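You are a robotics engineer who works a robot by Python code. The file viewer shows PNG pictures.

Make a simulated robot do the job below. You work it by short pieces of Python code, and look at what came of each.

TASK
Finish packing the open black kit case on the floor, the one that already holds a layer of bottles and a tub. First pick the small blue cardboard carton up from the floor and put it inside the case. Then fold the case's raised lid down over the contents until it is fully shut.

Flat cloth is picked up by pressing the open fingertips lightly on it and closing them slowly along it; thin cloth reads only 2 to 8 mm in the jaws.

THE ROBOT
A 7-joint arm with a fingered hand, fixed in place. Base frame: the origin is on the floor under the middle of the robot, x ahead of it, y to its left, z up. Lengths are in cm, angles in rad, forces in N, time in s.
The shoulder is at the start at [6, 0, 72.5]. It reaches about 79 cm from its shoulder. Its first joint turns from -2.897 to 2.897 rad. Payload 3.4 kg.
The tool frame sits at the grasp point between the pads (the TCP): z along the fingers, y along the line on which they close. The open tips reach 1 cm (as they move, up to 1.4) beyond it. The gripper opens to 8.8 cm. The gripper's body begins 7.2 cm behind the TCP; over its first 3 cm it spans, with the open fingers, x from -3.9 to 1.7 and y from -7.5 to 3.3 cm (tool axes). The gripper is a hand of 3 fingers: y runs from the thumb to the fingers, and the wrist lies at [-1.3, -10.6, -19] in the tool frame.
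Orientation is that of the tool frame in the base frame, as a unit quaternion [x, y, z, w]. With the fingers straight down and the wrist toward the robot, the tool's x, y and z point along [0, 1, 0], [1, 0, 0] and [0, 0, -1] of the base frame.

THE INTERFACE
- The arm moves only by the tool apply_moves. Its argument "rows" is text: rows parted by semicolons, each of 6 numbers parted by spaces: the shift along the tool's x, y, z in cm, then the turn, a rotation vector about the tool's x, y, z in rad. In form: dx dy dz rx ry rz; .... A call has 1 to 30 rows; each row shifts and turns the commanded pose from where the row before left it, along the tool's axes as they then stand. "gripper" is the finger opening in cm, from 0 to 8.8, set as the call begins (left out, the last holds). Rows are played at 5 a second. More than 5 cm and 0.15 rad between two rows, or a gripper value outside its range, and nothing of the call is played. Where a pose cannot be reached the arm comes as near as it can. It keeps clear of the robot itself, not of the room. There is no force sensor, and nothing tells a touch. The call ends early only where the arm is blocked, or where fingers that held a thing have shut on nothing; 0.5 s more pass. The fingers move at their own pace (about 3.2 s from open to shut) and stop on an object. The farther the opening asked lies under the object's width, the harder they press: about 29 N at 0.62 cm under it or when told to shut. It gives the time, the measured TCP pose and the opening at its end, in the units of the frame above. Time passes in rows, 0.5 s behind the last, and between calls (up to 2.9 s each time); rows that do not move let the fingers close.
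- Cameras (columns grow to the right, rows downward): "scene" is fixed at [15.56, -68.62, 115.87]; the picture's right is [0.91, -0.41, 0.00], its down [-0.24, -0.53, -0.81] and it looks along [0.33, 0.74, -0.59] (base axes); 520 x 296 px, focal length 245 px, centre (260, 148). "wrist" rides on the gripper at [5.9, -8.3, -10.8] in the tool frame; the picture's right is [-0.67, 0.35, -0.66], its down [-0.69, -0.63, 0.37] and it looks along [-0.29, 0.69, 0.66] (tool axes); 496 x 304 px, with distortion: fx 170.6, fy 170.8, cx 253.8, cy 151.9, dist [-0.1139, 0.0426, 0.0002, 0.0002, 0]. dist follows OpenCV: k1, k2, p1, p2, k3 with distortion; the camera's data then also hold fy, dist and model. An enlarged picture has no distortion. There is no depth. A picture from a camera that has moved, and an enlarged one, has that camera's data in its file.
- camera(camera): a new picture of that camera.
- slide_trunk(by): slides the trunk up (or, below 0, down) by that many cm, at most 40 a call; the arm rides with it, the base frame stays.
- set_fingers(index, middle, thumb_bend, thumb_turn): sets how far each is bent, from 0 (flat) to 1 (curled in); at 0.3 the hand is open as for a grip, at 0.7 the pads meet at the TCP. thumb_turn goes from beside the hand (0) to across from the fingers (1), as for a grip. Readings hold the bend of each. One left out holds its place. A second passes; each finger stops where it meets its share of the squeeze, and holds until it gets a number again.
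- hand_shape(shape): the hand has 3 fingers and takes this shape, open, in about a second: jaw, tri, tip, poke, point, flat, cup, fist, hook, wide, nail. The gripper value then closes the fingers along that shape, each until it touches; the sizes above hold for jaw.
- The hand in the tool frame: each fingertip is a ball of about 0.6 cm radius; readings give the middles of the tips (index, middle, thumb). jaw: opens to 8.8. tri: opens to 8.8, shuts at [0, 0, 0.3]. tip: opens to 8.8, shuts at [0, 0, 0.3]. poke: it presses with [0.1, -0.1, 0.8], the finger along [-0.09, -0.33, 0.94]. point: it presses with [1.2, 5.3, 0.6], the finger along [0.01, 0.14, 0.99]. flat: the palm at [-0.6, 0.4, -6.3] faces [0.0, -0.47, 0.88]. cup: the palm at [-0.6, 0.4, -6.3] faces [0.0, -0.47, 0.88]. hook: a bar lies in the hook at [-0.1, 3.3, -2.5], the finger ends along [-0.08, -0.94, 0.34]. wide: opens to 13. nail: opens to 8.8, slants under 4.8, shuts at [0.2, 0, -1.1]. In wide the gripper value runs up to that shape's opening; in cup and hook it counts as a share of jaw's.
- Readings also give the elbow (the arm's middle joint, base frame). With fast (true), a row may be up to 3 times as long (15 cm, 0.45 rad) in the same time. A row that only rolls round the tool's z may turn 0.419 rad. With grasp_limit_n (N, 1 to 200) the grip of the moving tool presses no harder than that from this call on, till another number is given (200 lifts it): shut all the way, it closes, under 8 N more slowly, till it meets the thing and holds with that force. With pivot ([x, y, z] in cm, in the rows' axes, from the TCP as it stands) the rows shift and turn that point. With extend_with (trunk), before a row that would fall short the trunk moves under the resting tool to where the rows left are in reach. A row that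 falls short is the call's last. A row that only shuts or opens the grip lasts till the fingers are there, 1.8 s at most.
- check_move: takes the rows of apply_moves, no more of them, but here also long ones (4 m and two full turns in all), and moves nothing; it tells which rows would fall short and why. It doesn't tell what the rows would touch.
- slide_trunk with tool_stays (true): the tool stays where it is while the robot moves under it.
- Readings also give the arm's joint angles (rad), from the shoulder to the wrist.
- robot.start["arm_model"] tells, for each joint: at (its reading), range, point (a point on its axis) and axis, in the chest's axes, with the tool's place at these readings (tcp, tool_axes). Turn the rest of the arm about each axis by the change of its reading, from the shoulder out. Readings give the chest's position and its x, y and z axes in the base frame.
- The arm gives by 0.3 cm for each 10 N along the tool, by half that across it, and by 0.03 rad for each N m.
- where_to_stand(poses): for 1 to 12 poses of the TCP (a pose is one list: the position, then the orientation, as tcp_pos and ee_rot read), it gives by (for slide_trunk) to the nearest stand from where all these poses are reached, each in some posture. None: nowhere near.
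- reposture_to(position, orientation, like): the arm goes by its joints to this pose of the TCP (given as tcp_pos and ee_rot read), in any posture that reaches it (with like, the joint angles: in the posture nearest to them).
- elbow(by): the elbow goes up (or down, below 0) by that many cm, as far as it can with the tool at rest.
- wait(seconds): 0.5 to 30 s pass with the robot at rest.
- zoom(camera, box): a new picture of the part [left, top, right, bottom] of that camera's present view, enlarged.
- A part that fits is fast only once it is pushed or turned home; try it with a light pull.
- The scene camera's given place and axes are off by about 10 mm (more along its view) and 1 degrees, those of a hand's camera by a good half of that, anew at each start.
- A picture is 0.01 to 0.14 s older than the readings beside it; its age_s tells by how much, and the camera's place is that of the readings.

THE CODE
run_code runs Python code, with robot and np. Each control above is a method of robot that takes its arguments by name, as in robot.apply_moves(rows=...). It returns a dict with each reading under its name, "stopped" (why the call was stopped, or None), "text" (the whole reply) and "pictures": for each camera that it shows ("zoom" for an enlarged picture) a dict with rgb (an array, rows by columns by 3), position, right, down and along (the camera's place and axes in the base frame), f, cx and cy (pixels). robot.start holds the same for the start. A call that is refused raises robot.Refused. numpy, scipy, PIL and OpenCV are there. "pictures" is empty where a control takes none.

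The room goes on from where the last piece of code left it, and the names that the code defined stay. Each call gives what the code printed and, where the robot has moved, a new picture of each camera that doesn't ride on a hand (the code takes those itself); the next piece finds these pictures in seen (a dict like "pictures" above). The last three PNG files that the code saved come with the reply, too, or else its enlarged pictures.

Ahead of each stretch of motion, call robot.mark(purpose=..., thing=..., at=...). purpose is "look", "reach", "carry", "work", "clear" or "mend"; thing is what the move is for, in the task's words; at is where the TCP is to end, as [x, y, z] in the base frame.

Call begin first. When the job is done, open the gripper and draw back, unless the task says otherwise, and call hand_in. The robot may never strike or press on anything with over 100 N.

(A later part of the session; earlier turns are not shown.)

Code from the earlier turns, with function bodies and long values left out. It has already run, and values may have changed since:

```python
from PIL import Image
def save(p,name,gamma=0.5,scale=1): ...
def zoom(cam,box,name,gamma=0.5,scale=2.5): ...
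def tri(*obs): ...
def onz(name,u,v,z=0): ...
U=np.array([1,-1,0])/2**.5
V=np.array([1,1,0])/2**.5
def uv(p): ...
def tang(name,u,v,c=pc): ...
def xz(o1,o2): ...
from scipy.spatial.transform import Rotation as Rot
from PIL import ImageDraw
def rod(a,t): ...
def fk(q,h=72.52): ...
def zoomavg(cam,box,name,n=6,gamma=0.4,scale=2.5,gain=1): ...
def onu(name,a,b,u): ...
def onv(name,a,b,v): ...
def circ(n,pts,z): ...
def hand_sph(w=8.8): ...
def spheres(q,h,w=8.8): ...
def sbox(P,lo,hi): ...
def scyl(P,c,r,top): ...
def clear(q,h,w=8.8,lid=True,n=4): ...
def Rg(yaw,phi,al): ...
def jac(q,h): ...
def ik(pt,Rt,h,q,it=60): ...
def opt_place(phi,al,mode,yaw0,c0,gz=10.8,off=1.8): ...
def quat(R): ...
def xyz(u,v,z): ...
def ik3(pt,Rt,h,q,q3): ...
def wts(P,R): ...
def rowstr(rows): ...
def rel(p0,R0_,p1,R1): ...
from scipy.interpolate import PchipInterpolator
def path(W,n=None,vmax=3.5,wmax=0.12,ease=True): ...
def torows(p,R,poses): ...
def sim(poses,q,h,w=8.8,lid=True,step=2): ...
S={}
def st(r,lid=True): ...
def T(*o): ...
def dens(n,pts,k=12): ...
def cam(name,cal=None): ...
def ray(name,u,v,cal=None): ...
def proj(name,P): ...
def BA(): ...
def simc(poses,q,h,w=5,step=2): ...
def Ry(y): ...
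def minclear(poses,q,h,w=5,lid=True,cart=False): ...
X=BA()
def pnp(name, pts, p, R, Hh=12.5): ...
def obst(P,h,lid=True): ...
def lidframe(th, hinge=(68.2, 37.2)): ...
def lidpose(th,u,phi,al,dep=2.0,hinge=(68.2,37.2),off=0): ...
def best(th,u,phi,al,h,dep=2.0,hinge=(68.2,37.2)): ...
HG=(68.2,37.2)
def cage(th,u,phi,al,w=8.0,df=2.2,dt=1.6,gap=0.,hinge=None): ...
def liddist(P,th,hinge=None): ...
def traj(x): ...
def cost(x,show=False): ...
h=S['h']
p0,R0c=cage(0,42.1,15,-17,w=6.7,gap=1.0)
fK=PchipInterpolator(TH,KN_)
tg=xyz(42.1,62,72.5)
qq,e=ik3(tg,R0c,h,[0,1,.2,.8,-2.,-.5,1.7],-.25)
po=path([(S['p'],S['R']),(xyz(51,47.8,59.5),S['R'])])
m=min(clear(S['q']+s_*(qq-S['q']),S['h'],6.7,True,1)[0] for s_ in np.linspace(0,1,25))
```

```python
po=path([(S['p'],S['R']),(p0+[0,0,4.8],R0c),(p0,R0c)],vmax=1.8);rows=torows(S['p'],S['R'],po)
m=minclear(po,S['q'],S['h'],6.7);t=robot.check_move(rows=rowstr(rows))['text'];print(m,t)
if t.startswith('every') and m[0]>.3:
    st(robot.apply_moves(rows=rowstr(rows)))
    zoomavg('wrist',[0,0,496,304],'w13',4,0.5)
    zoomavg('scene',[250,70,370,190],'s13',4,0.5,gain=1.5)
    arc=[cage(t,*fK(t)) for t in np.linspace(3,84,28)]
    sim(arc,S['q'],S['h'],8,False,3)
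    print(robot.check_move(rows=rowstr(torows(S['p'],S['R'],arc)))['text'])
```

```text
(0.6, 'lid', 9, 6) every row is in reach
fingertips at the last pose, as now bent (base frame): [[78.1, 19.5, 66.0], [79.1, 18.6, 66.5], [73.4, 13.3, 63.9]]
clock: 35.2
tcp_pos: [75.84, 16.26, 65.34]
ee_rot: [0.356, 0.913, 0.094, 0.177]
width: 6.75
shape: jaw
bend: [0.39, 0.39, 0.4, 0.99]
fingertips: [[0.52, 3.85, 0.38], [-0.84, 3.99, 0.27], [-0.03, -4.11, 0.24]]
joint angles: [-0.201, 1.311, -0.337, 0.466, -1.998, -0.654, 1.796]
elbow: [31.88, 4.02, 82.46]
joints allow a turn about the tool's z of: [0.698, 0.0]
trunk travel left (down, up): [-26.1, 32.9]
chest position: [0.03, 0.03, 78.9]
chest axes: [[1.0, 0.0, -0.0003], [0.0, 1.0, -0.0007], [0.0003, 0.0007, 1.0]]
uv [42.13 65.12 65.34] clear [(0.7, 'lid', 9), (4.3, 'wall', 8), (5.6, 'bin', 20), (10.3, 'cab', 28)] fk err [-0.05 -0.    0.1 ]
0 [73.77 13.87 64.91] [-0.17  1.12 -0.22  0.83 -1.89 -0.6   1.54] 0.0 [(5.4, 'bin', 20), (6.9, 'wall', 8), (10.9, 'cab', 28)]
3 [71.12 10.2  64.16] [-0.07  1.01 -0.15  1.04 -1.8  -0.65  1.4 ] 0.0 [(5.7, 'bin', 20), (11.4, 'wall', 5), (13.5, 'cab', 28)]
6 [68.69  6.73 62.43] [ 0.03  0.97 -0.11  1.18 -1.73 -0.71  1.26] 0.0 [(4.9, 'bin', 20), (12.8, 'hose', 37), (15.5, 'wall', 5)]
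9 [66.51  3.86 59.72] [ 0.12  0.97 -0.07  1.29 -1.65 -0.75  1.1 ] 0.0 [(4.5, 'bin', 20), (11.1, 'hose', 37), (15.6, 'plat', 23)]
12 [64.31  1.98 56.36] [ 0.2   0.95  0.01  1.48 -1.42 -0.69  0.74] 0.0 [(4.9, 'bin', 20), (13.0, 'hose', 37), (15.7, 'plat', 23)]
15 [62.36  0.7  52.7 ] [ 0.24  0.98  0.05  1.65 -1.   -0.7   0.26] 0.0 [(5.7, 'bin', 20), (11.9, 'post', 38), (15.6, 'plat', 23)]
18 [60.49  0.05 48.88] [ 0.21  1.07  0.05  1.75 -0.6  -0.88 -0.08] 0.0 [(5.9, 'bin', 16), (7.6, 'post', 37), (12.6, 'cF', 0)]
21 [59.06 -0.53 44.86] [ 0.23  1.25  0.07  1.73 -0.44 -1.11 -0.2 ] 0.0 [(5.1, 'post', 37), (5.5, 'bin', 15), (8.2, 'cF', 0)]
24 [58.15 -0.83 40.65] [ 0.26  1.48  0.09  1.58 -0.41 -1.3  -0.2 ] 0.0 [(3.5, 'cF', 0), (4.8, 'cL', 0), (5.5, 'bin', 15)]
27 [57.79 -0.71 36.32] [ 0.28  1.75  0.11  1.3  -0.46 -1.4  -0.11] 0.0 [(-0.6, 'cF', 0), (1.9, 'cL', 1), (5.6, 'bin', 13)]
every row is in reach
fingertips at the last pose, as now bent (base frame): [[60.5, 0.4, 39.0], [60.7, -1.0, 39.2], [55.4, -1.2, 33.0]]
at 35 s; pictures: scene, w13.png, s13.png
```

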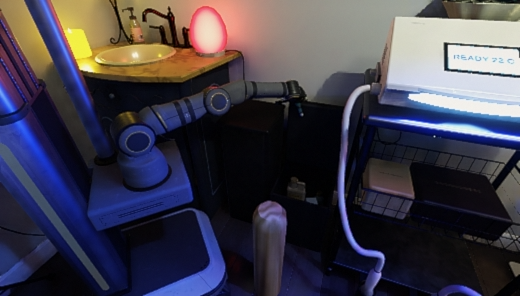

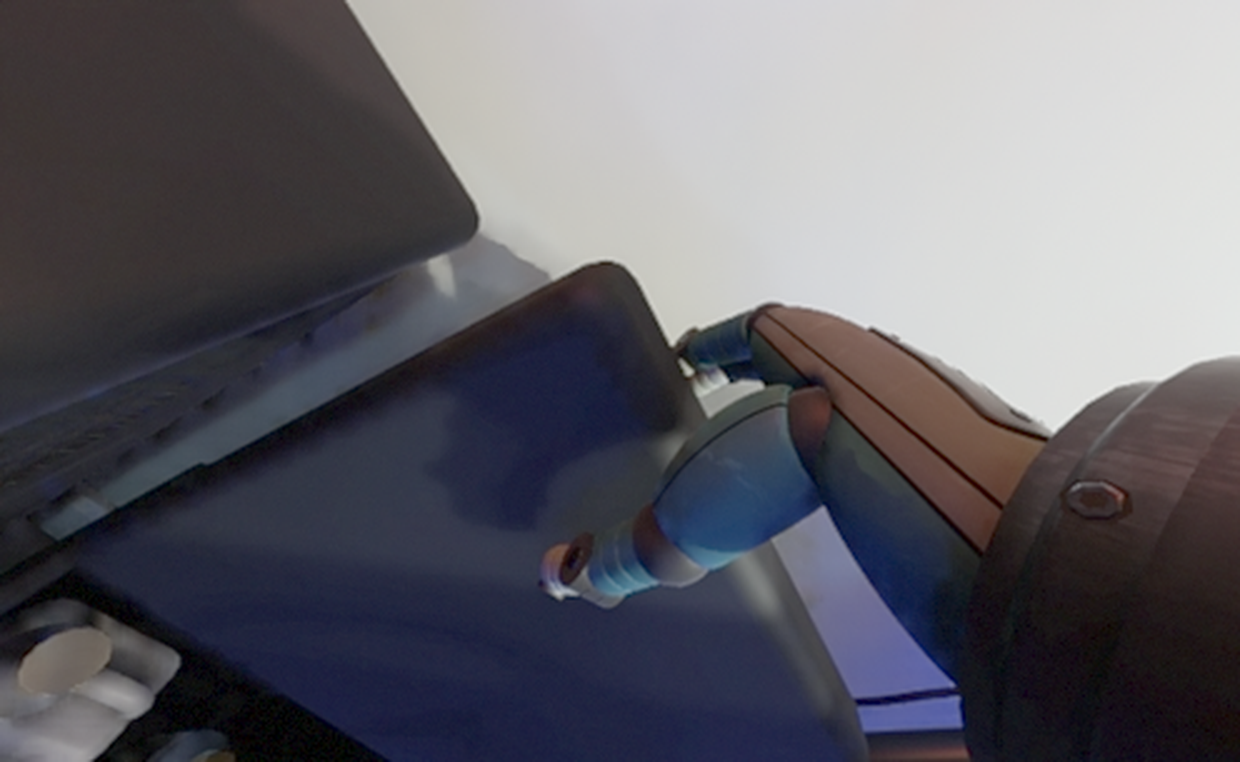

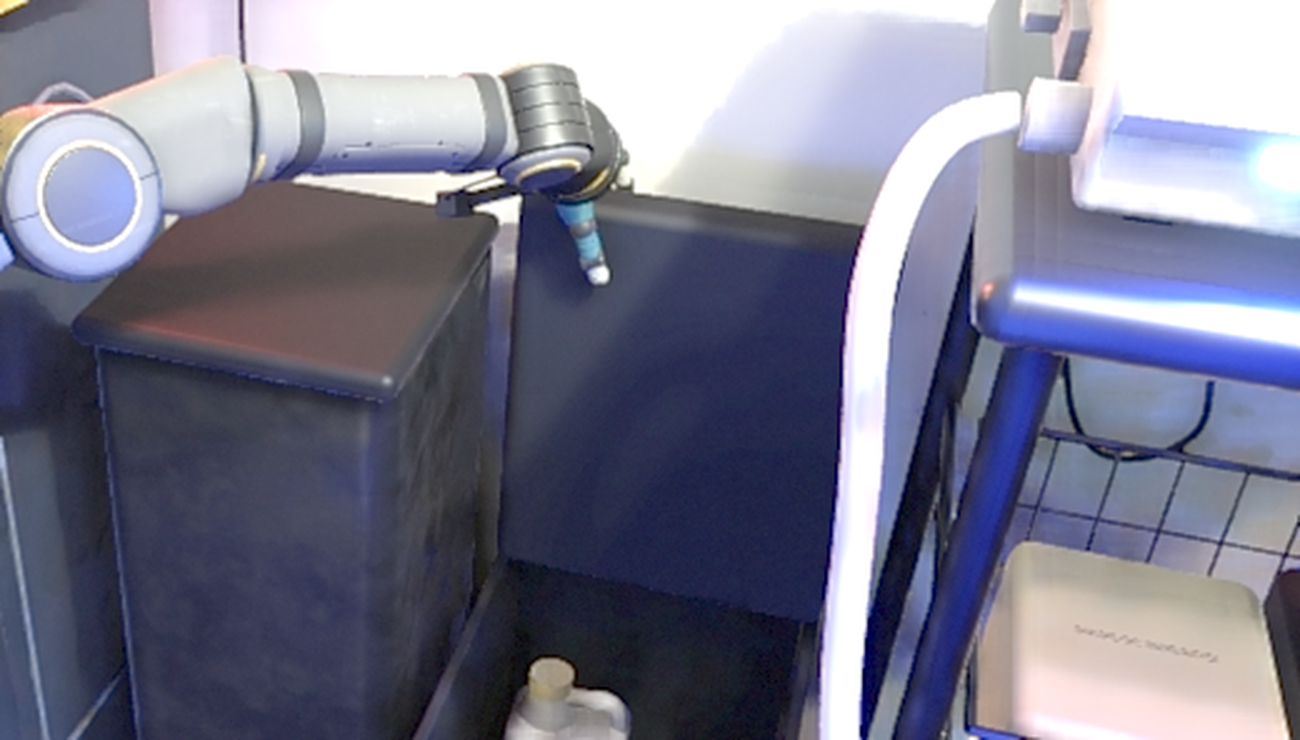

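```python
robot.mark(purpose='work',thing="the case's raised lid",at=[57.8,-0.7,35.5])
def ease(a,b,n):
    v=np.minimum(np.minimum(np.arange(1,n+1),np.arange(n,0,-1))/3,1);return a+(b-a)*np.cumsum(v)/v.sum()
po=[cage(t,*fK(max(t,0)),w=5.6) for t in ease(-1,18,10)];rows=torows(S['p'],S['R'],po);print(rows)
st(robot.apply_moves(rows=rowstr(rows),gripper=5.6),False)
zoomavg('wrist',[0,0,496,304],'w14',4,0.5,gain=1.5)
zoomavg('scene',[250,70,370,190],'s14',4,0.5,gain=1.5)
def overlay(n,th,hinge=None):
    E,er,nn=lidframe(th,hinge or HG);I=Image.open(n+'.png');Dr=ImageDraw.Draw(I)
    C={(i,j,k):E+(35.6,63.1)[i]*U-(0,35.2)[j]*er+(-2,2)[k]*nn for i in(0,1) for j in(0,1) for k in(0,1)}
    for a in C:
        for b in C:
            if a<b and sum(x!=y for x,y in zip(a,b))==1:
                for s_ in np.linspace(0,1,40):
                    c,k=proj(n,C[a]+s_*(C[b]-C[a]))
                    if k>0:Dr.ellipse([*(c-1),*(c+1)],fill='lime')
    I.save(n+'_o.png')
overlay('w14',18);overlay('s14',18)
```

```text
[[ 0.04 -0.39 -0.1   0.   -0.    0.  ]
 [-0.11 -0.77 -0.18 -0.    0.02  0.01]
 [-0.19 -1.17 -0.25 -0.    0.03  0.02]
 [-0.18 -1.18 -0.21 -0.    0.03  0.01]
 [-0.18 -1.19 -0.16 -0.    0.02  0.01]
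 [-0.17 -1.19 -0.11 -0.    0.02  0.01]
 [-0.17 -1.2  -0.05 -0.    0.02  0.01]
 [-0.16 -1.2   0.01 -0.    0.01  0.01]
 [-0.12 -0.79  0.04 -0.    0.01  0.  ]
 [-0.07 -0.4   0.03 -0.    0.    0.  ]]
clock: 37.5
tcp_pos: [70.23, 8.77, 63.46]
ee_rot: [0.385, 0.907, 0.136, 0.107]
width: 5.7
shape: jaw
bend: [0.44, 0.45, 0.44, 0.99]
fingertips: [[0.59, 3.42, 0.36], [-0.96, 3.38, 0.28], [0.07, -3.43, 0.29]]
joint angles: [0.0, 0.99, -0.082, 1.098, -1.803, -0.66, 1.353]
elbow: [29.62, -0.32, 90.26]
joints allow a turn about the tool's z of: [2.094, -0.524]
trunk travel left (down, up): [-26.1, 32.9]
chest position: [0.02, 0.03, 78.86]
chest axes: [[1.0, 0.0, -0.0001], [0.0, 1.0, -0.0007], [0.0001, 0.0007, 1.0]]
uv [43.46 55.86 63.46] clear [(5.4, 'bin', 20), (14.1, 'wall', 10), (14.6, 'hose', 37), (15.0, 'cab', 28)] fk err [-0.05 -0.04  0.08]
at 38 s; pictures: scene, s14.png, w14_o.png, s14_o.png
```

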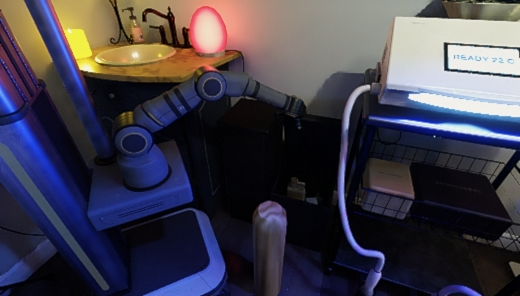

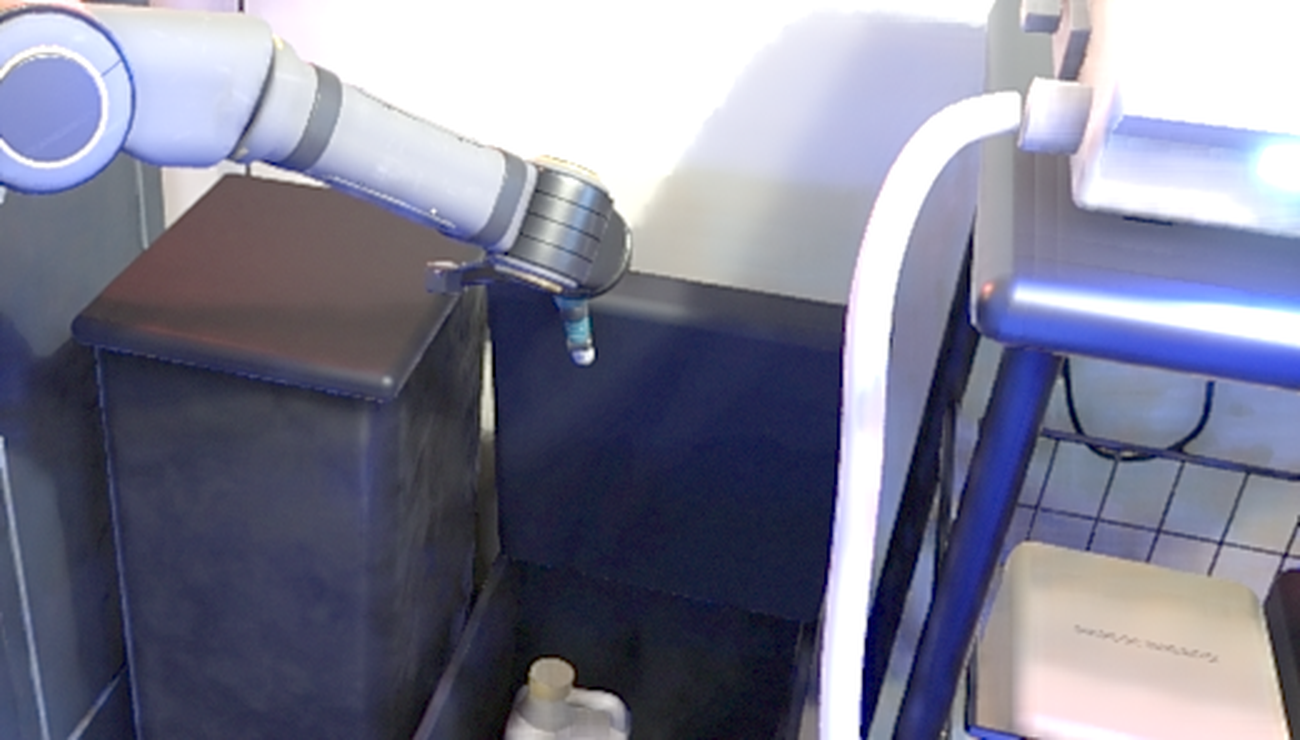

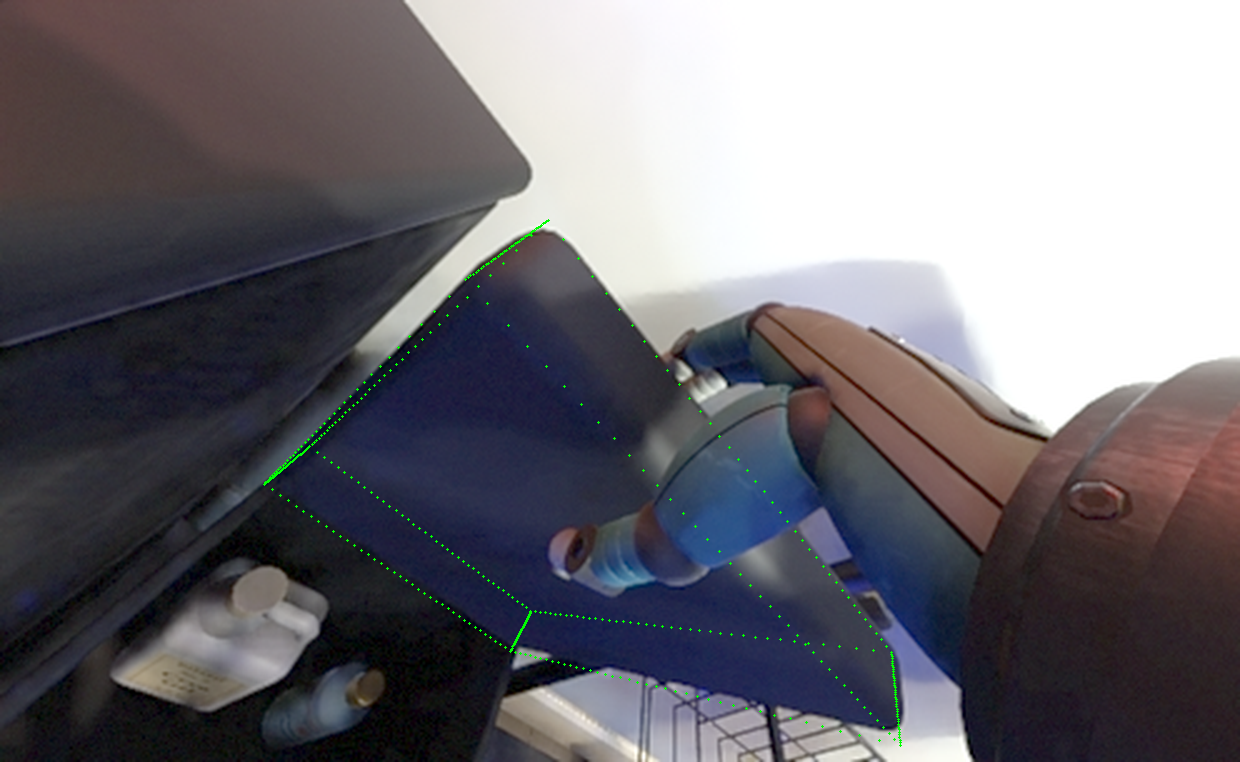

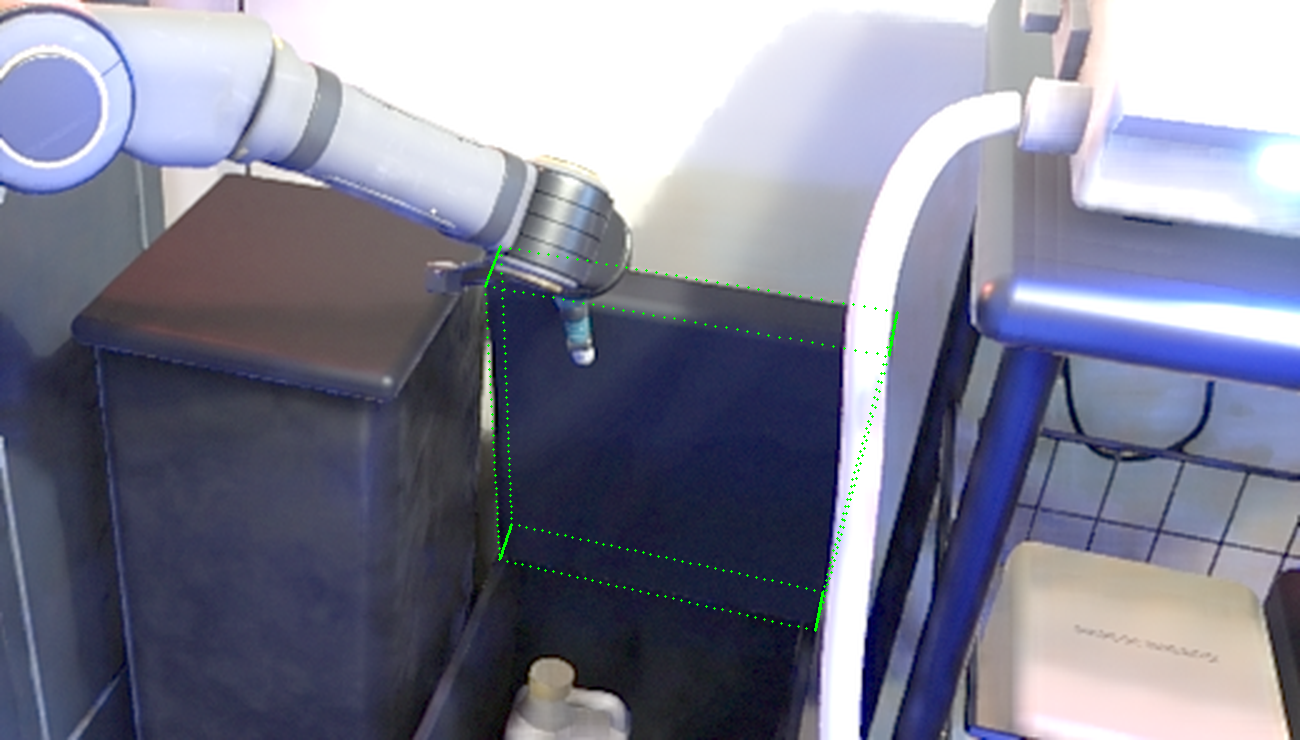

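```python
ts=ease(18,48,12);po=[cage(t,*fK(t),w=6.7) for t in ts];rows=torows(S['p'],S['R'],po)
q=sim(po,S['q'],S['h'],6.7,False,3)
P,rr,_,_=spheres(q,S['h'],6.7);print((liddist(P,48)-rr)[:17])
t=robot.check_move(rows=rowstr(rows))['text'];print(t)
if t.startswith('every'):
    st(robot.apply_moves(rows=rowstr(rows),gripper=6.7),False)
    zoomavg('wrist',[0,0,496,304],'w15',4,0.5,gain=1.5)
    zoomavg('scene',[240,90,370,220],'s15',4,0.5,gain=1.5)
    overlay('w15',48);overlay('s15',48)
```

```text
0 [69.62  7.92 63.13] [ 0.02  0.98 -0.07  1.13 -1.79 -0.68  1.32] 0.0 [(5.3, 'bin', 20), (13.8, 'hose', 37), (14.7, 'wall', 5)]
3 [67.64  5.09 61.05] [ 0.11  0.97 -0.04  1.23 -1.73 -0.72  1.19] 0.0 [(4.5, 'bin', 20), (11.5, 'hose', 37), (15.6, 'plat', 23)]
6 [65.32  2.82 58.  ] [ 0.2   0.95  0.03  1.39 -1.57 -0.69  0.91] 0.0 [(4.4, 'bin', 20), (11.9, 'hose', 37), (15.7, 'plat', 23)]
9 [63.18  1.24 54.52] [ 0.28  0.95  0.11  1.6  -1.17 -0.64  0.4 ] 0.0 [(5.2, 'bin', 20), (13.8, 'post', 38), (15.2, 'hose', 37)]
11 [62.51  0.84 53.3 ] [ 0.28  0.96  0.11  1.65 -1.02 -0.67  0.25] 0.0 [(5.5, 'bin', 20), (12.5, 'post', 38), (15.7, 'plat', 23)]
[ 1.76  1.05  0.97  1.86  3.37 -0.06 -0.1   0.9   0.99  1.68  1.86  1.69  1.71  1.81  2.12  1.25  2.78]
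every row is in reach
fingertips at the last pose, as now bent (base frame): [[64.9, 3.1, 54.3], [65.6, 1.9, 54.6], [60.1, -1.1, 51.6]]
clock: 40.5
tcp_pos: [62.46, 0.84, 53.37]
ee_rot: [0.446, 0.865, 0.147, 0.178]
width: 6.73
shape: jaw
bend: [0.39, 0.4, 0.4, 0.99]
fingertips: [[0.52, 3.93, 0.41], [-0.88, 3.89, 0.28], [-0.02, -3.99, 0.25]]
joint angles: [0.258, 0.955, 0.08, 1.653, -1.021, -0.682, 0.269]
elbow: [28.17, -5.83, 91.26]
joints allow a turn about the tool's z of: [3.665, -1.92]
trunk travel left (down, up): [-26.1, 32.9]
chest position: [0.01, -0.0, 78.86]
chest axes: [[1.0, 0.0, 0.0], [0.0, 1.0, -0.0004], [0.0, 0.0004, 1.0]]
uv [43.57 44.76 53.37] clear [(5.5, 'bin', 20), (12.6, 'post', 38), (15.7, 'plat', 23), (16.5, 'hose', 37)] fk err [0.02 0.01 0.05]
at 40 s; pictures: scene, s15.png, w15_o.png, s15_o.png
```

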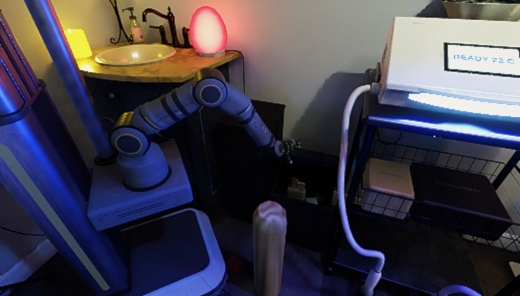

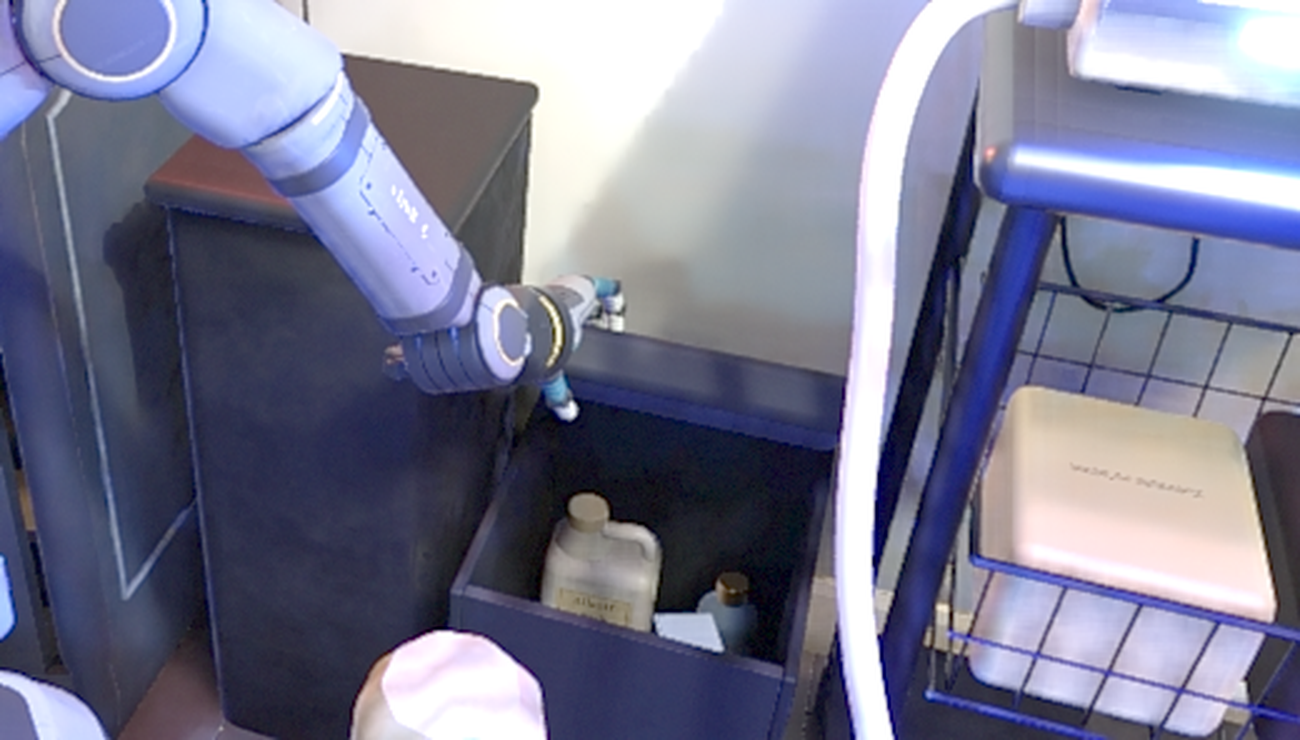

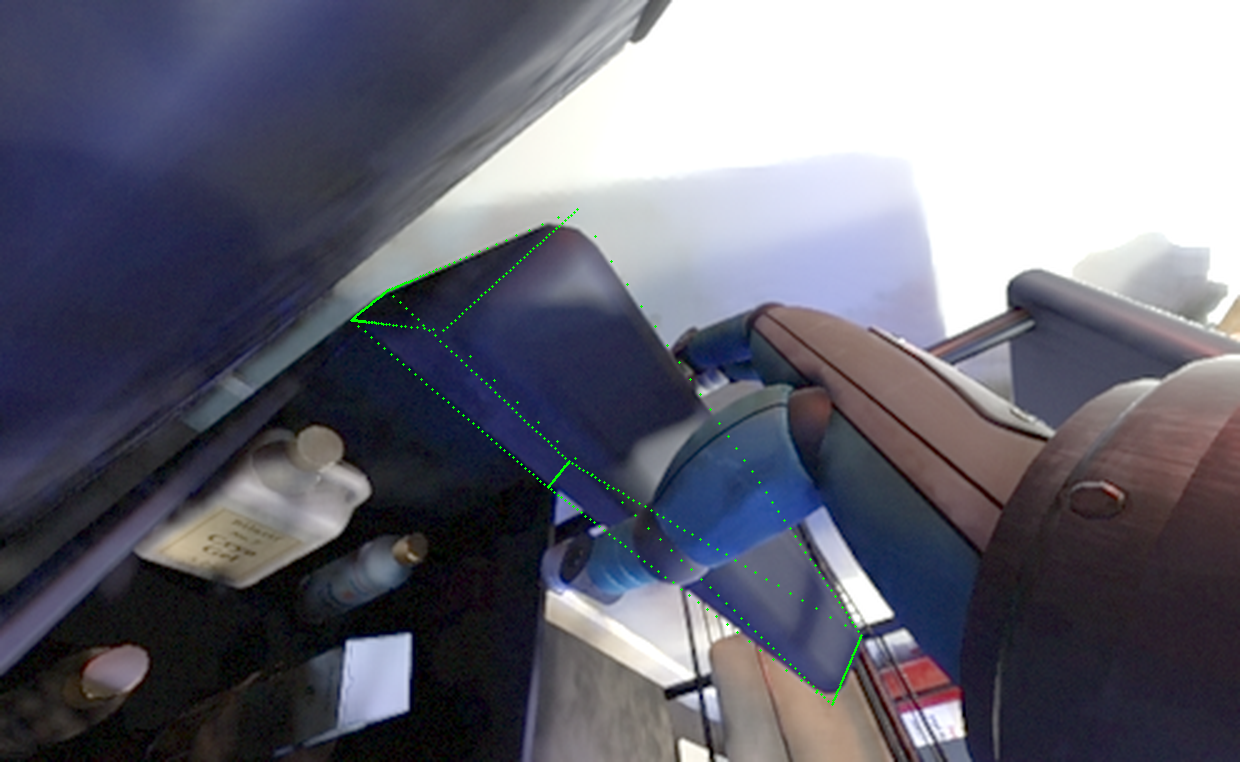

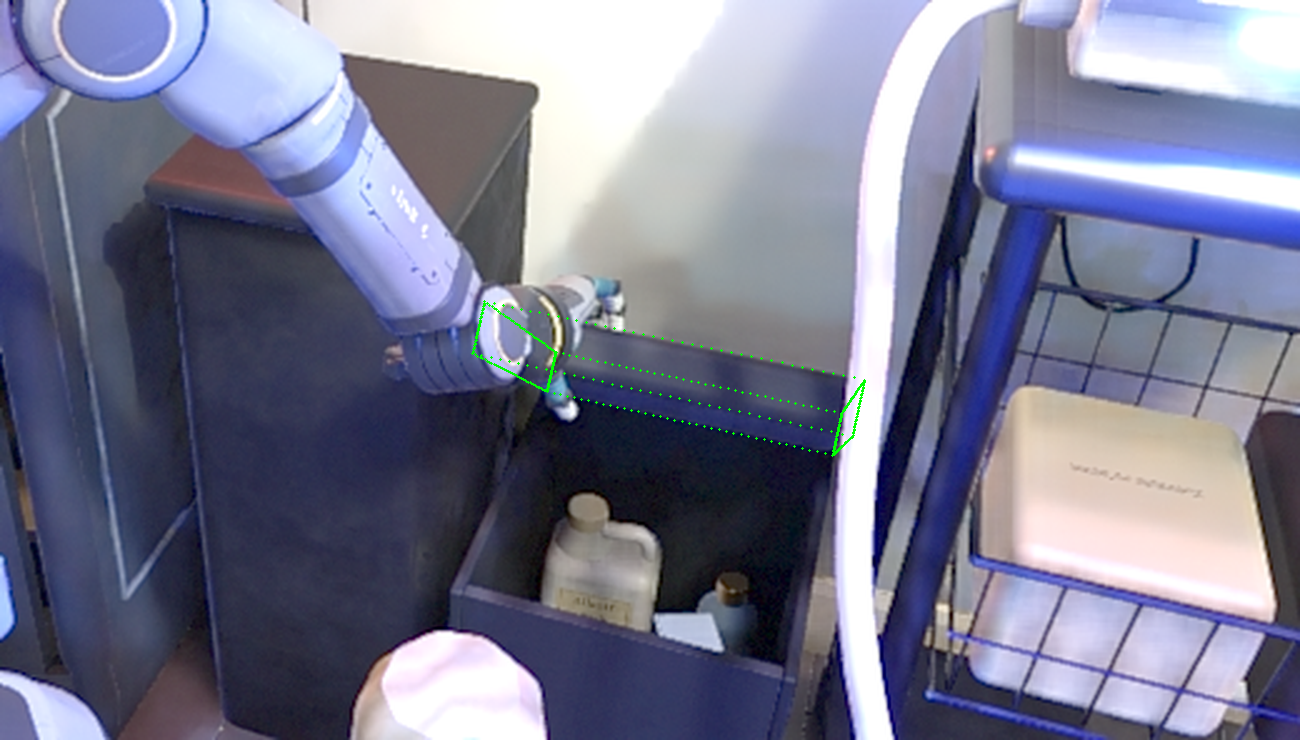

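```python
fdt=PchipInterpolator([48,65,78,92],[1.6,1.0,-.3,-.7])
def cg(t,w=8.2,gap=0):return cage(t,*fK(min(t,86)),w=w,dt=float(fdt(t)),gap=gap)
ts=ease(48,81,13);po=[cg(t,w=min(8.2,7.1+.4*i)) for i,t in enumerate(ts)];rows=torows(S['p'],S['R'],po)
q=sim(po+[cg(85),cg(89)],S['q'],S['h'],8.2,False,2)
P,rr,_,_=spheres(q,S['h'],8.2);print((liddist(P,89)-rr)[:17],uv(P[0]),uv(P[5]),uv(P[6]))
t=robot.check_move(rows=rowstr(torows(S['p'],S['R'],po+[cg(85),cg(90)])))['text'];print(t)
m=minclear(po,S['q'],S['h'],8.2,False);print(m)
if t.startswith('every') and m[0]>.8:
    st(robot.apply_moves(rows=rowstr(rows),gripper=8.2),False)
    zoomavg('wrist',[0,0,496,304],'w16',6,0.5,gain=2)
    zoomavg('scene',[240,130,360,230],'s16',6,0.5,gain=2)
    overlay('w16',81);overlay('s16',81)
```

```text
0 [62.24  0.69 52.7 ] [ 0.26  0.97  0.08  1.67 -0.96 -0.7   0.21] 0.0 [(5.6, 'bin', 20), (11.9, 'post', 38), (15.6, 'plat', 23)]
2 [61.04  0.18 50.27] [ 0.24  1.02  0.07  1.73 -0.72 -0.8  -0.01] 0.0 [(6.1, 'bin', 20), (9.0, 'post', 37), (14.1, 'cF', 0)]
4 [59.75 -0.36 47.63] [ 0.23  1.11  0.06  1.77 -0.53 -0.95 -0.15] 0.0 [(5.8, 'bin', 15), (6.2, 'post', 37), (11.2, 'cF', 0)]
6 [58.65 -0.94 45.02] [ 0.25  1.24  0.08  1.75 -0.45 -1.12 -0.21] 0.0 [(4.7, 'post', 37), (5.7, 'bin', 15), (8.3, 'cF', 0)]
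8 [57.56 -1.6  42.34] [ 0.28  1.38  0.09  1.68 -0.43 -1.26 -0.22] 0.0 [(4.7, 'post', 37), (5.5, 'cF', 0), (5.9, 'bin', 13)]
10 [56.79 -2.01 39.45] [ 0.31  1.55  0.09  1.55 -0.46 -1.37 -0.18] 0.0 [(2.8, 'cF', 0), (4.1, 'cL', 0), (4.6, 'post', 37)]
12 [56.59 -2.05 37.93] [ 0.32  1.64  0.1   1.46 -0.48 -1.4  -0.15] 0.0 [(1.7, 'cF', 0), (3.3, 'cL', 0), (4.6, 'post', 37)]
14 [56.47 -1.93 33.82] [ 0.33  1.92  0.11  1.12 -0.53 -1.45 -0.04] 0.0 [(0.9, 'cF', 0), (2.6, 'cL', 0), (4.6, 'plat', 25)]
[ 2.35  1.91  1.79  2.45  3.64 -0.04 -0.1   1.11  1.19  1.83  1.99  2.02  2.15  2.19  2.8   1.72  2.93] [39.77 36.46 29.9 ] [42.61 41.22 37.51] [43.83 40.44 37.45]
every row is in reach
fingertips at the last pose, as now bent (base frame): [[59.1, -1.1, 36.2], [59.2, -2.5, 36.2], [54.6, -2.2, 29.7]]
(1.7, 'cF', 0, 12)
clock: 43.7
tcp_pos: [56.66, -2.11, 37.86]
ee_rot: [0.579, 0.707, 0.285, 0.29]
width: 7.62
shape: jaw
bend: [0.33, 0.32, 0.36, 0.98]
fingertips: [[0.53, 4.95, 0.1], [-0.85, 4.69, 0.4], [-0.04, -4.67, 0.18]]
joint angles: [0.319, 1.639, 0.096, 1.464, -0.475, -1.401, -0.147]
elbow: [30.37, -7.84, 73.61]
joints allow a turn about the tool's z of: [5.061, -4.363]
trunk travel left (down, up): [-26.1, 32.9]
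chest position: [0.0, -0.0, 78.86]
chest axes: [[1.0, 0.0, 0.0001], [0.0, 1.0, -0.0003], [-0.0001, 0.0003, 1.0]]
uv [41.56 38.57 37.86] clear [(1.7, 'cF', 0), (3.3, 'cL', 0), (4.6, 'post', 37), (6.4, 'bin', 13)] fk err [-0.09  0.06  0.05]
at 44 s; pictures: scene, s16.png, w16_o.png, s16_o.png
```

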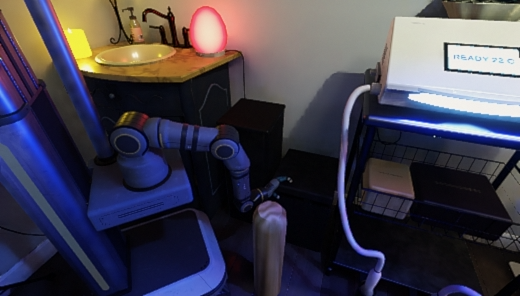

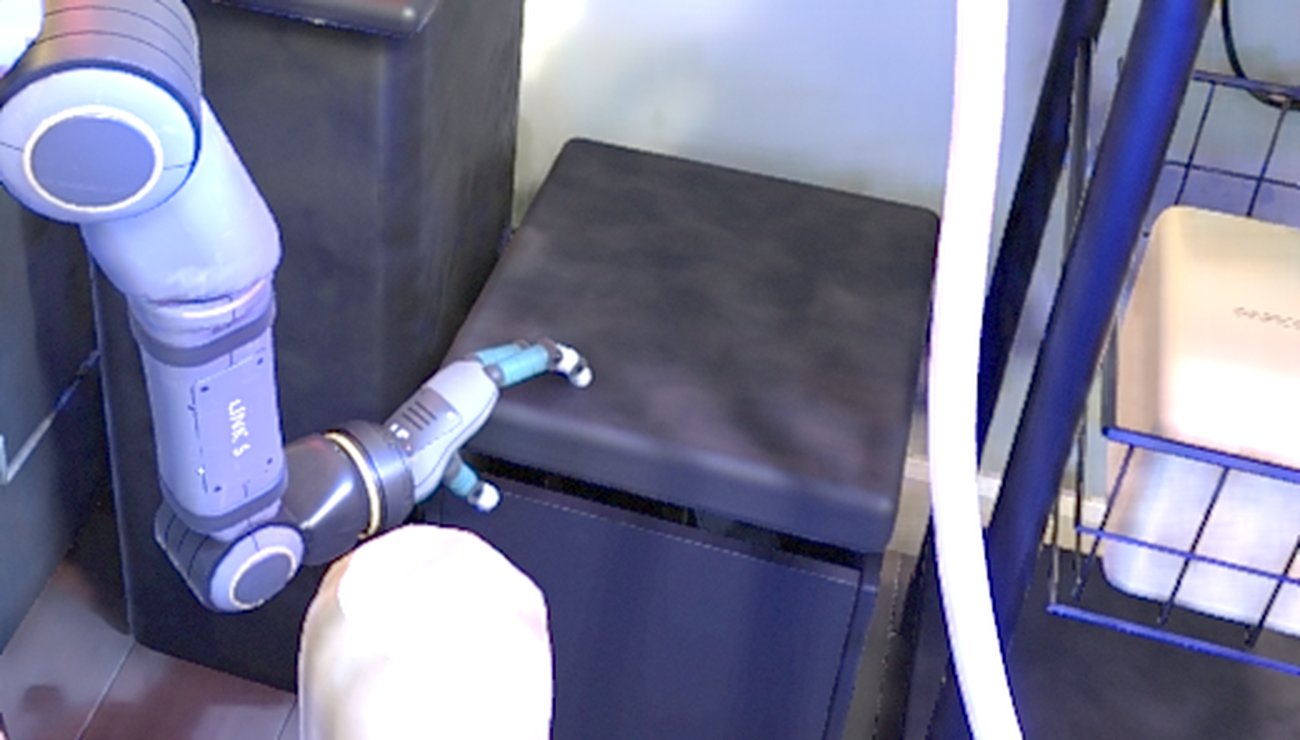

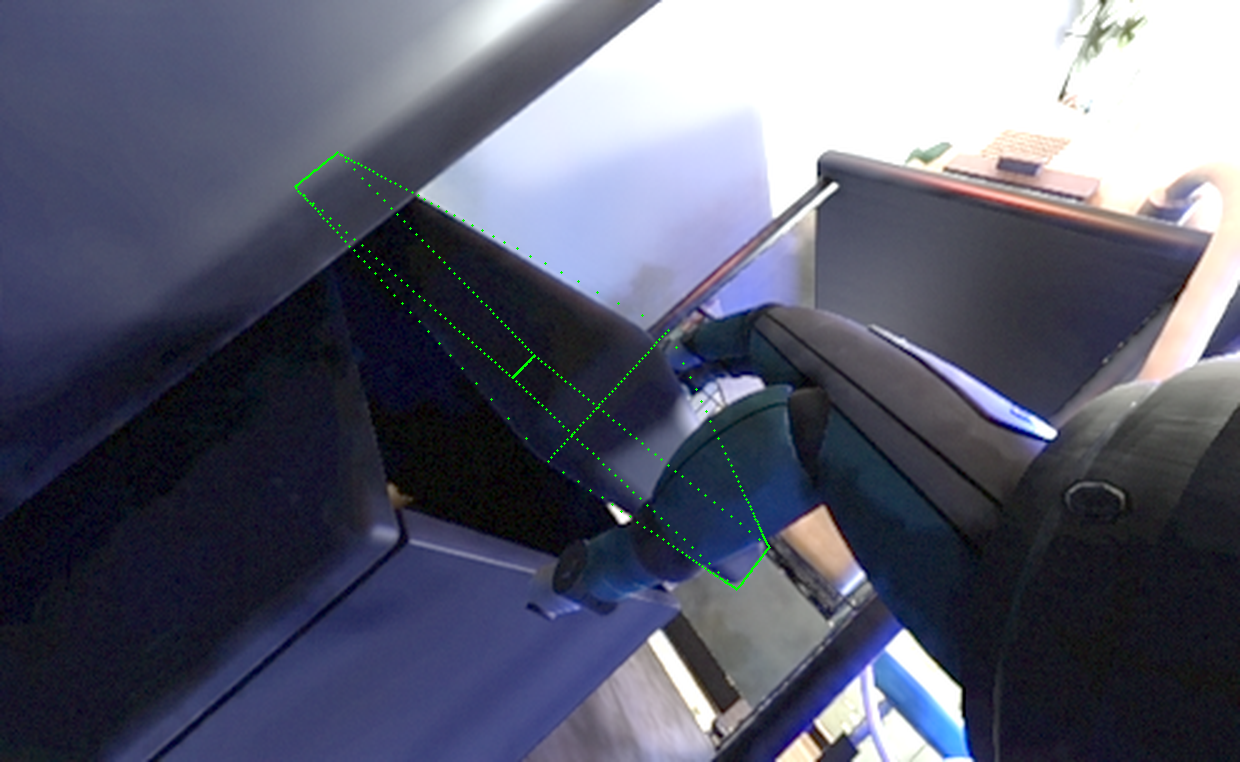

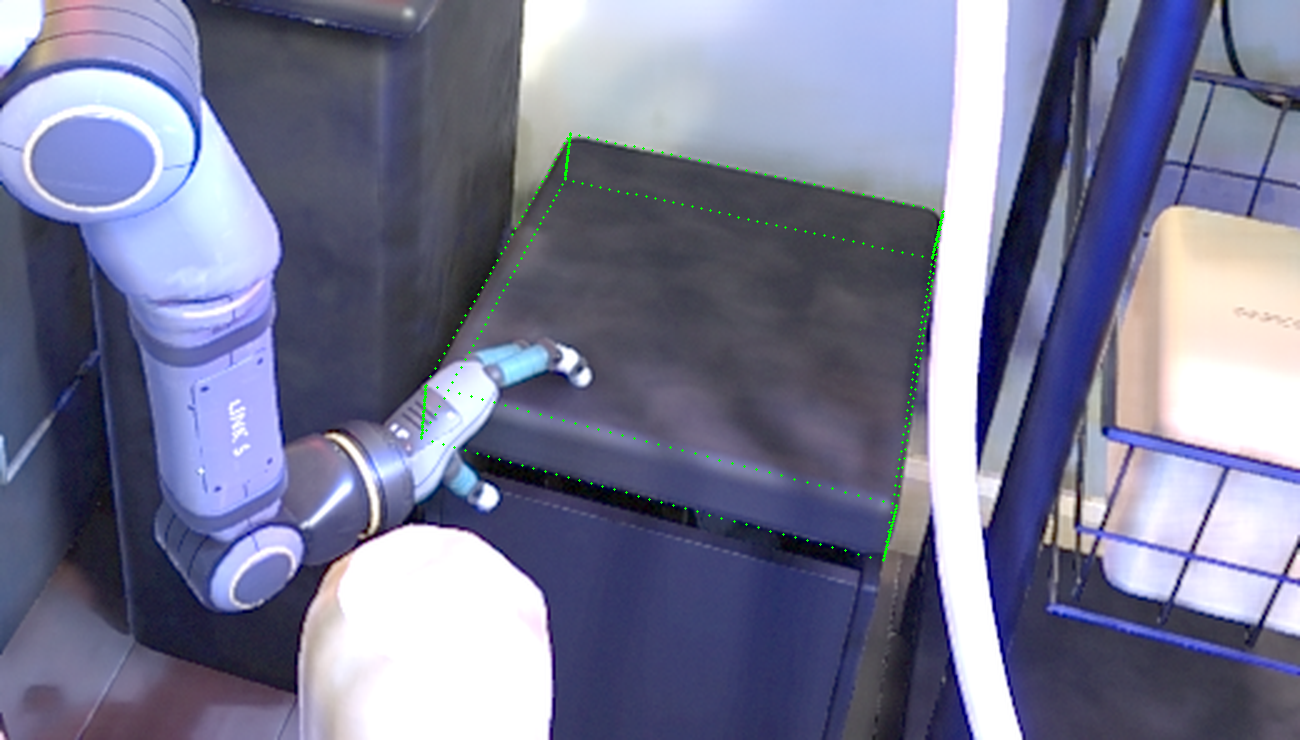

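```python
print('rim',onu('w16',405,540,36.7),onu('w16',400,508,36.7),proj('w16',X['kFLo'])[0],proj('w16',X['kFLin'])[0])
print([uv(S['p']+S['R']@t) for t in S['r']['fingertips']])
pe,Re=cg(89.6);pe=pe-0.4*V
po=path([(S['p'],S['R']),(pe,Re)],n=8);rows=torows(S['p'],S['R'],po)
m=minclear(po,S['q'],S['h'],8.2,False);t=robot.check_move(rows=rowstr(rows))['text'];print(m,t,pe)
if t.startswith('every') and m[0]>.8:
    st(robot.apply_moves(rows=rowstr(rows)),False)
    print([uv(S['p']+S['R']@t) for t in S['r']['fingertips']],S['p']-pe,np.degrees(Rot.from_matrix(Re.T@S['R']).as_rotvec()))
    zoomavg('wrist',[60,40,360,290],'w17',8,0.5,gain=3)
    zoomavg('scene',[240,130,360,230],'s17',6,0.5,gain=2)
```

```text
rim [36.7  38.54 32.81] [36.7  39.55 32.91] [410.39 549.48] [397.7  515.83]
[array([42.88, 41.81, 41.41]), array([44.05, 41.03, 41.12]), array([40.07, 35.94, 34.29])]
(1.2, 'cF', 0, 5) every row is in reach
fingertips at the last pose, as now bent (base frame): [[59.0, -1.2, 37.4], [59.4, -2.6, 37.1], [53.7, -2.5, 29.5]] [56.21 -2.19 33.51]
clock: 45.9
tcp_pos: [56.14, -2.13, 34.02]
ee_rot: [0.575, 0.674, 0.356, 0.297]
width: 7.93
shape: jaw
bend: [0.3, 0.3, 0.36, 0.97]
fingertips: [[0.64, 4.99, 0.27], [-0.91, 5.13, 0.31], [0.12, -4.63, 0.19]]
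joint angles: [0.333, 1.932, 0.101, 1.105, -0.538, -1.473, -0.019]
elbow: [28.11, -7.27, 66.29]
joints allow a turn about the tool's z of: [4.538, -4.014]
trunk travel left (down, up): [-26.1, 32.9]
chest position: [-0.02, 0.02, 78.77]
chest axes: [[1.0, 0.0, 0.0007], [0.0, 1.0, -0.0004], [-0.0007, 0.0004, 1.0]]
uv [41.2  38.19 34.02] clear [(1.0, 'cF', 0), (2.7, 'cL', 0), (4.4, 'plat', 25), (4.4, 'post', 37)] fk err [ 0.13  0.11 -0.16]
[array([42.5 , 41.03, 37.97]), array([43.83, 40.22, 38.05]), array([39.63, 36.26, 30.11])] [-0.07  0.06  0.51] [-0.76  0.37 -0.06]
at 46 s; pictures: scene, w17.png, s17.png
```

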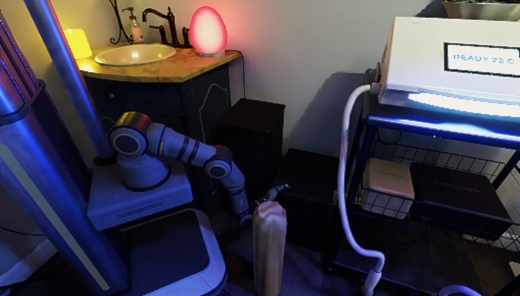

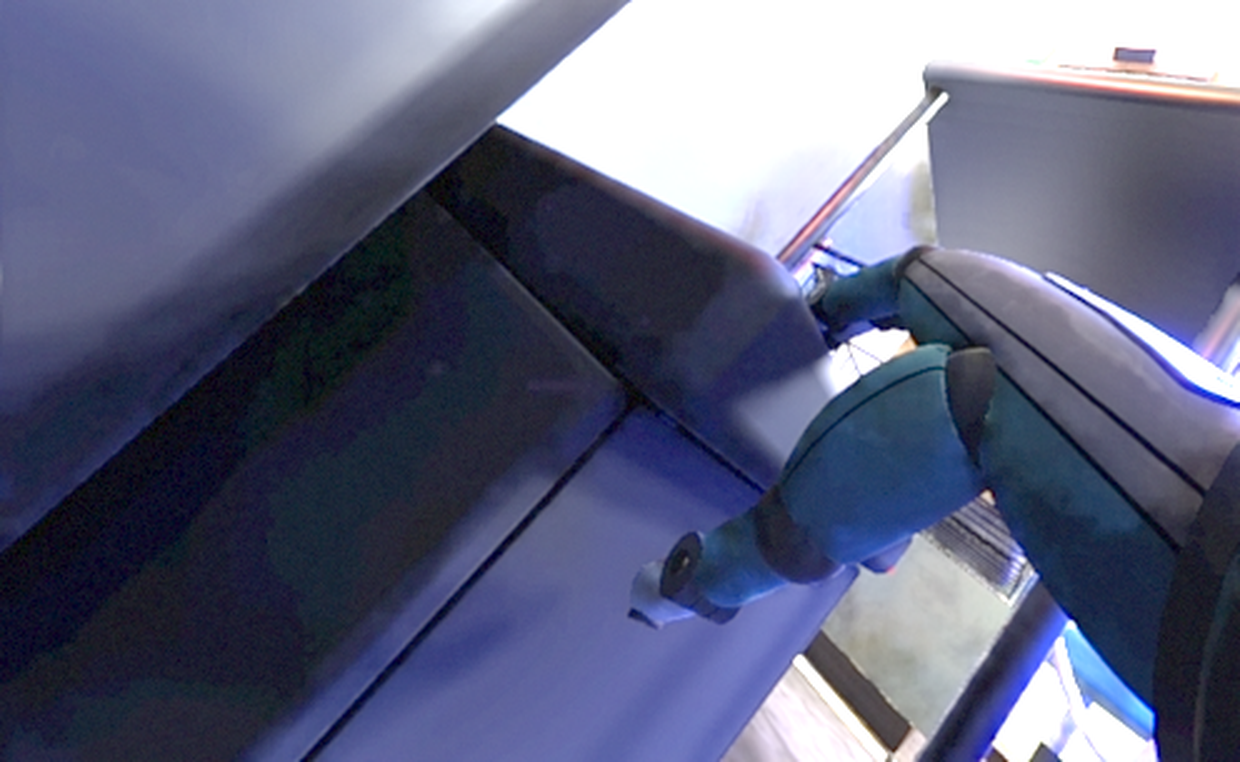

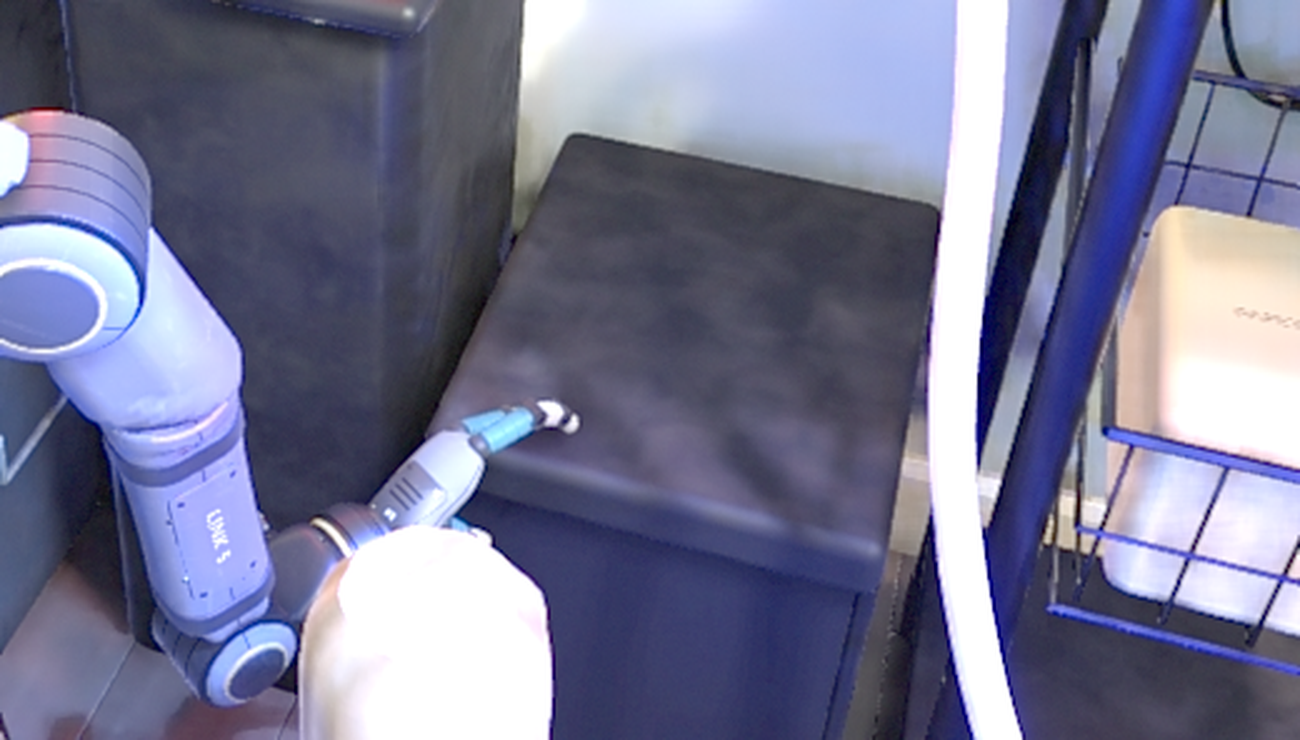

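```python
pend=S['p']-7*U-7.5*V+[0,0,12]
po=path([(S['p'],S['R']),(S['p']-2.2*U-3*V+[0,0,2.6],S['R']),(pend,S['R'])],vmax=2.2);rows=torows(S['p'],S['R'],po)
q=S['q']
for p,R in po:
    q,e=ik(p,R,S['h'],q);P,rr,_,_=spheres(q,S['h'],8.8);print(uv(p),q,clear(q,S['h'],8.8,False,3),(liddist(P,88.5)-rr)[:5].min().round(1))
t=robot.check_move(rows=rowstr(rows))['text'];m=minclear(po,S['q'],S['h'],8.8,False);print(t,m)
if t.startswith('every') and m[0]>1:
    robot.mark(purpose='clear',thing="the case's lid",at=[float(x) for x in pend])
    st(robot.apply_moves(rows=rowstr(rows),gripper=8.8),False)
    zoomavg('wrist',[0,0,400,304],'w18',8,0.5,gain=3)
    zoomavg('scene',[250,160,370,260],'s18',6,0.42)
    s=robot.camera(camera='scene')['pictures']['scene'];save(s,'s.png',0.5,3)
```

```text
[40.87 37.7  34.36] [ 0.34  1.9   0.09  1.17 -0.54 -1.5  -0.03] [(1.8, 'cF', 0), (2.8, 'cL', 0), (4.5, 'post', 37)] 2.6
[40.22 36.73 35.08] [ 0.36  1.86  0.08  1.26 -0.55 -1.55 -0.05] [(2.8, 'cF', 0), (3.2, 'cL', 0), (4.8, 'post', 37)] 2.7
[39.26 35.47 36.27] [ 0.37  1.8   0.07  1.38 -0.55 -1.61 -0.07] [(4.0, 'cF', 0), (4.1, 'cL', 0), (5.4, 'post', 37)] 3.1
[38.3  34.49 37.61] [ 0.38  1.75  0.06  1.49 -0.56 -1.66 -0.1 ] [(5.0, 'cF', 0), (5.0, 'cL', 0), (5.7, 'post', 32)] 3.8
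[37.37 33.56 39.06] [ 0.39  1.69  0.05  1.6  -0.57 -1.71 -0.12] [(6.2, 'cF', 0), (6.2, 'cL', 0), (6.2, 'post', 33)] 4.7
[36.48 32.7  40.62] [ 0.4   1.63  0.04  1.71 -0.58 -1.75 -0.14] [(6.7, 'post', 33), (6.9, 'bin', 5), (7.5, 'cF', 0)] 5.7
[35.66 31.93 42.29] [ 0.4   1.57  0.04  1.81 -0.58 -1.79 -0.15] [(6.6, 'plat', 35), (7.0, 'post', 17), (7.1, 'bin', 5)] 6.8
[34.89 31.25 44.09] [ 0.41  1.51  0.03  1.91 -0.59 -1.83 -0.17] [(5.4, 'plat', 35), (7.2, 'post', 17), (7.3, 'bin', 5)] 8.2
[34.42 30.86 45.36] [ 0.41  1.46  0.02  1.97 -0.6  -1.85 -0.18] [(4.6, 'plat', 36), (7.5, 'bin', 5), (7.5, 'post', 17)] 9.2
[34.2  30.69 46.02] [ 0.41  1.44  0.02  2.01 -0.6  -1.85 -0.18] [(4.1, 'plat', 36), (7.6, 'bin', 5), (7.6, 'post', 17)] 9.7
every row is in reach
fingertips at the last pose, as now bent (base frame): [[49.1, -1.4, 49.5], [49.4, -2.9, 49.6], [43.6, -2.7, 41.6]] (1.8, 'cF', 0, 0)
clock: 48.3
tcp_pos: [46.01, -2.45, 45.64]
ee_rot: [0.578, 0.676, 0.352, 0.293]
width: 7.91
shape: jaw
bend: [0.31, 0.3, 0.36, 0.98]
fingertips: [[0.45, 4.84, 0.21], [-0.94, 4.98, 0.31], [-0.02, -5.04, 0.1]]
joint angles: [0.407, 1.442, 0.026, 2.004, -0.588, -1.836, -0.176]
elbow: [30.06, -10.58, 78.64]
joints allow a turn about the tool's z of: [5.236, -4.189]
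trunk travel left (down, up): [-26.1, 32.9]
chest position: [0.01, 0.01, 78.76]
chest axes: [[1.0, 0.0, 0.0002], [0.0, 1.0, -0.0003], [-0.0002, 0.0003, 1.0]]
uv [34.27 30.8  45.64] clear [(4.3, 'plat', 36), (7.6, 'bin', 5), (7.6, 'post', 17), (12.3, 'cF', 0)] fk err [-0.03  0.05 -0.01]
at 50 s; pictures: scene, w18.png, s18.png, s.png
```

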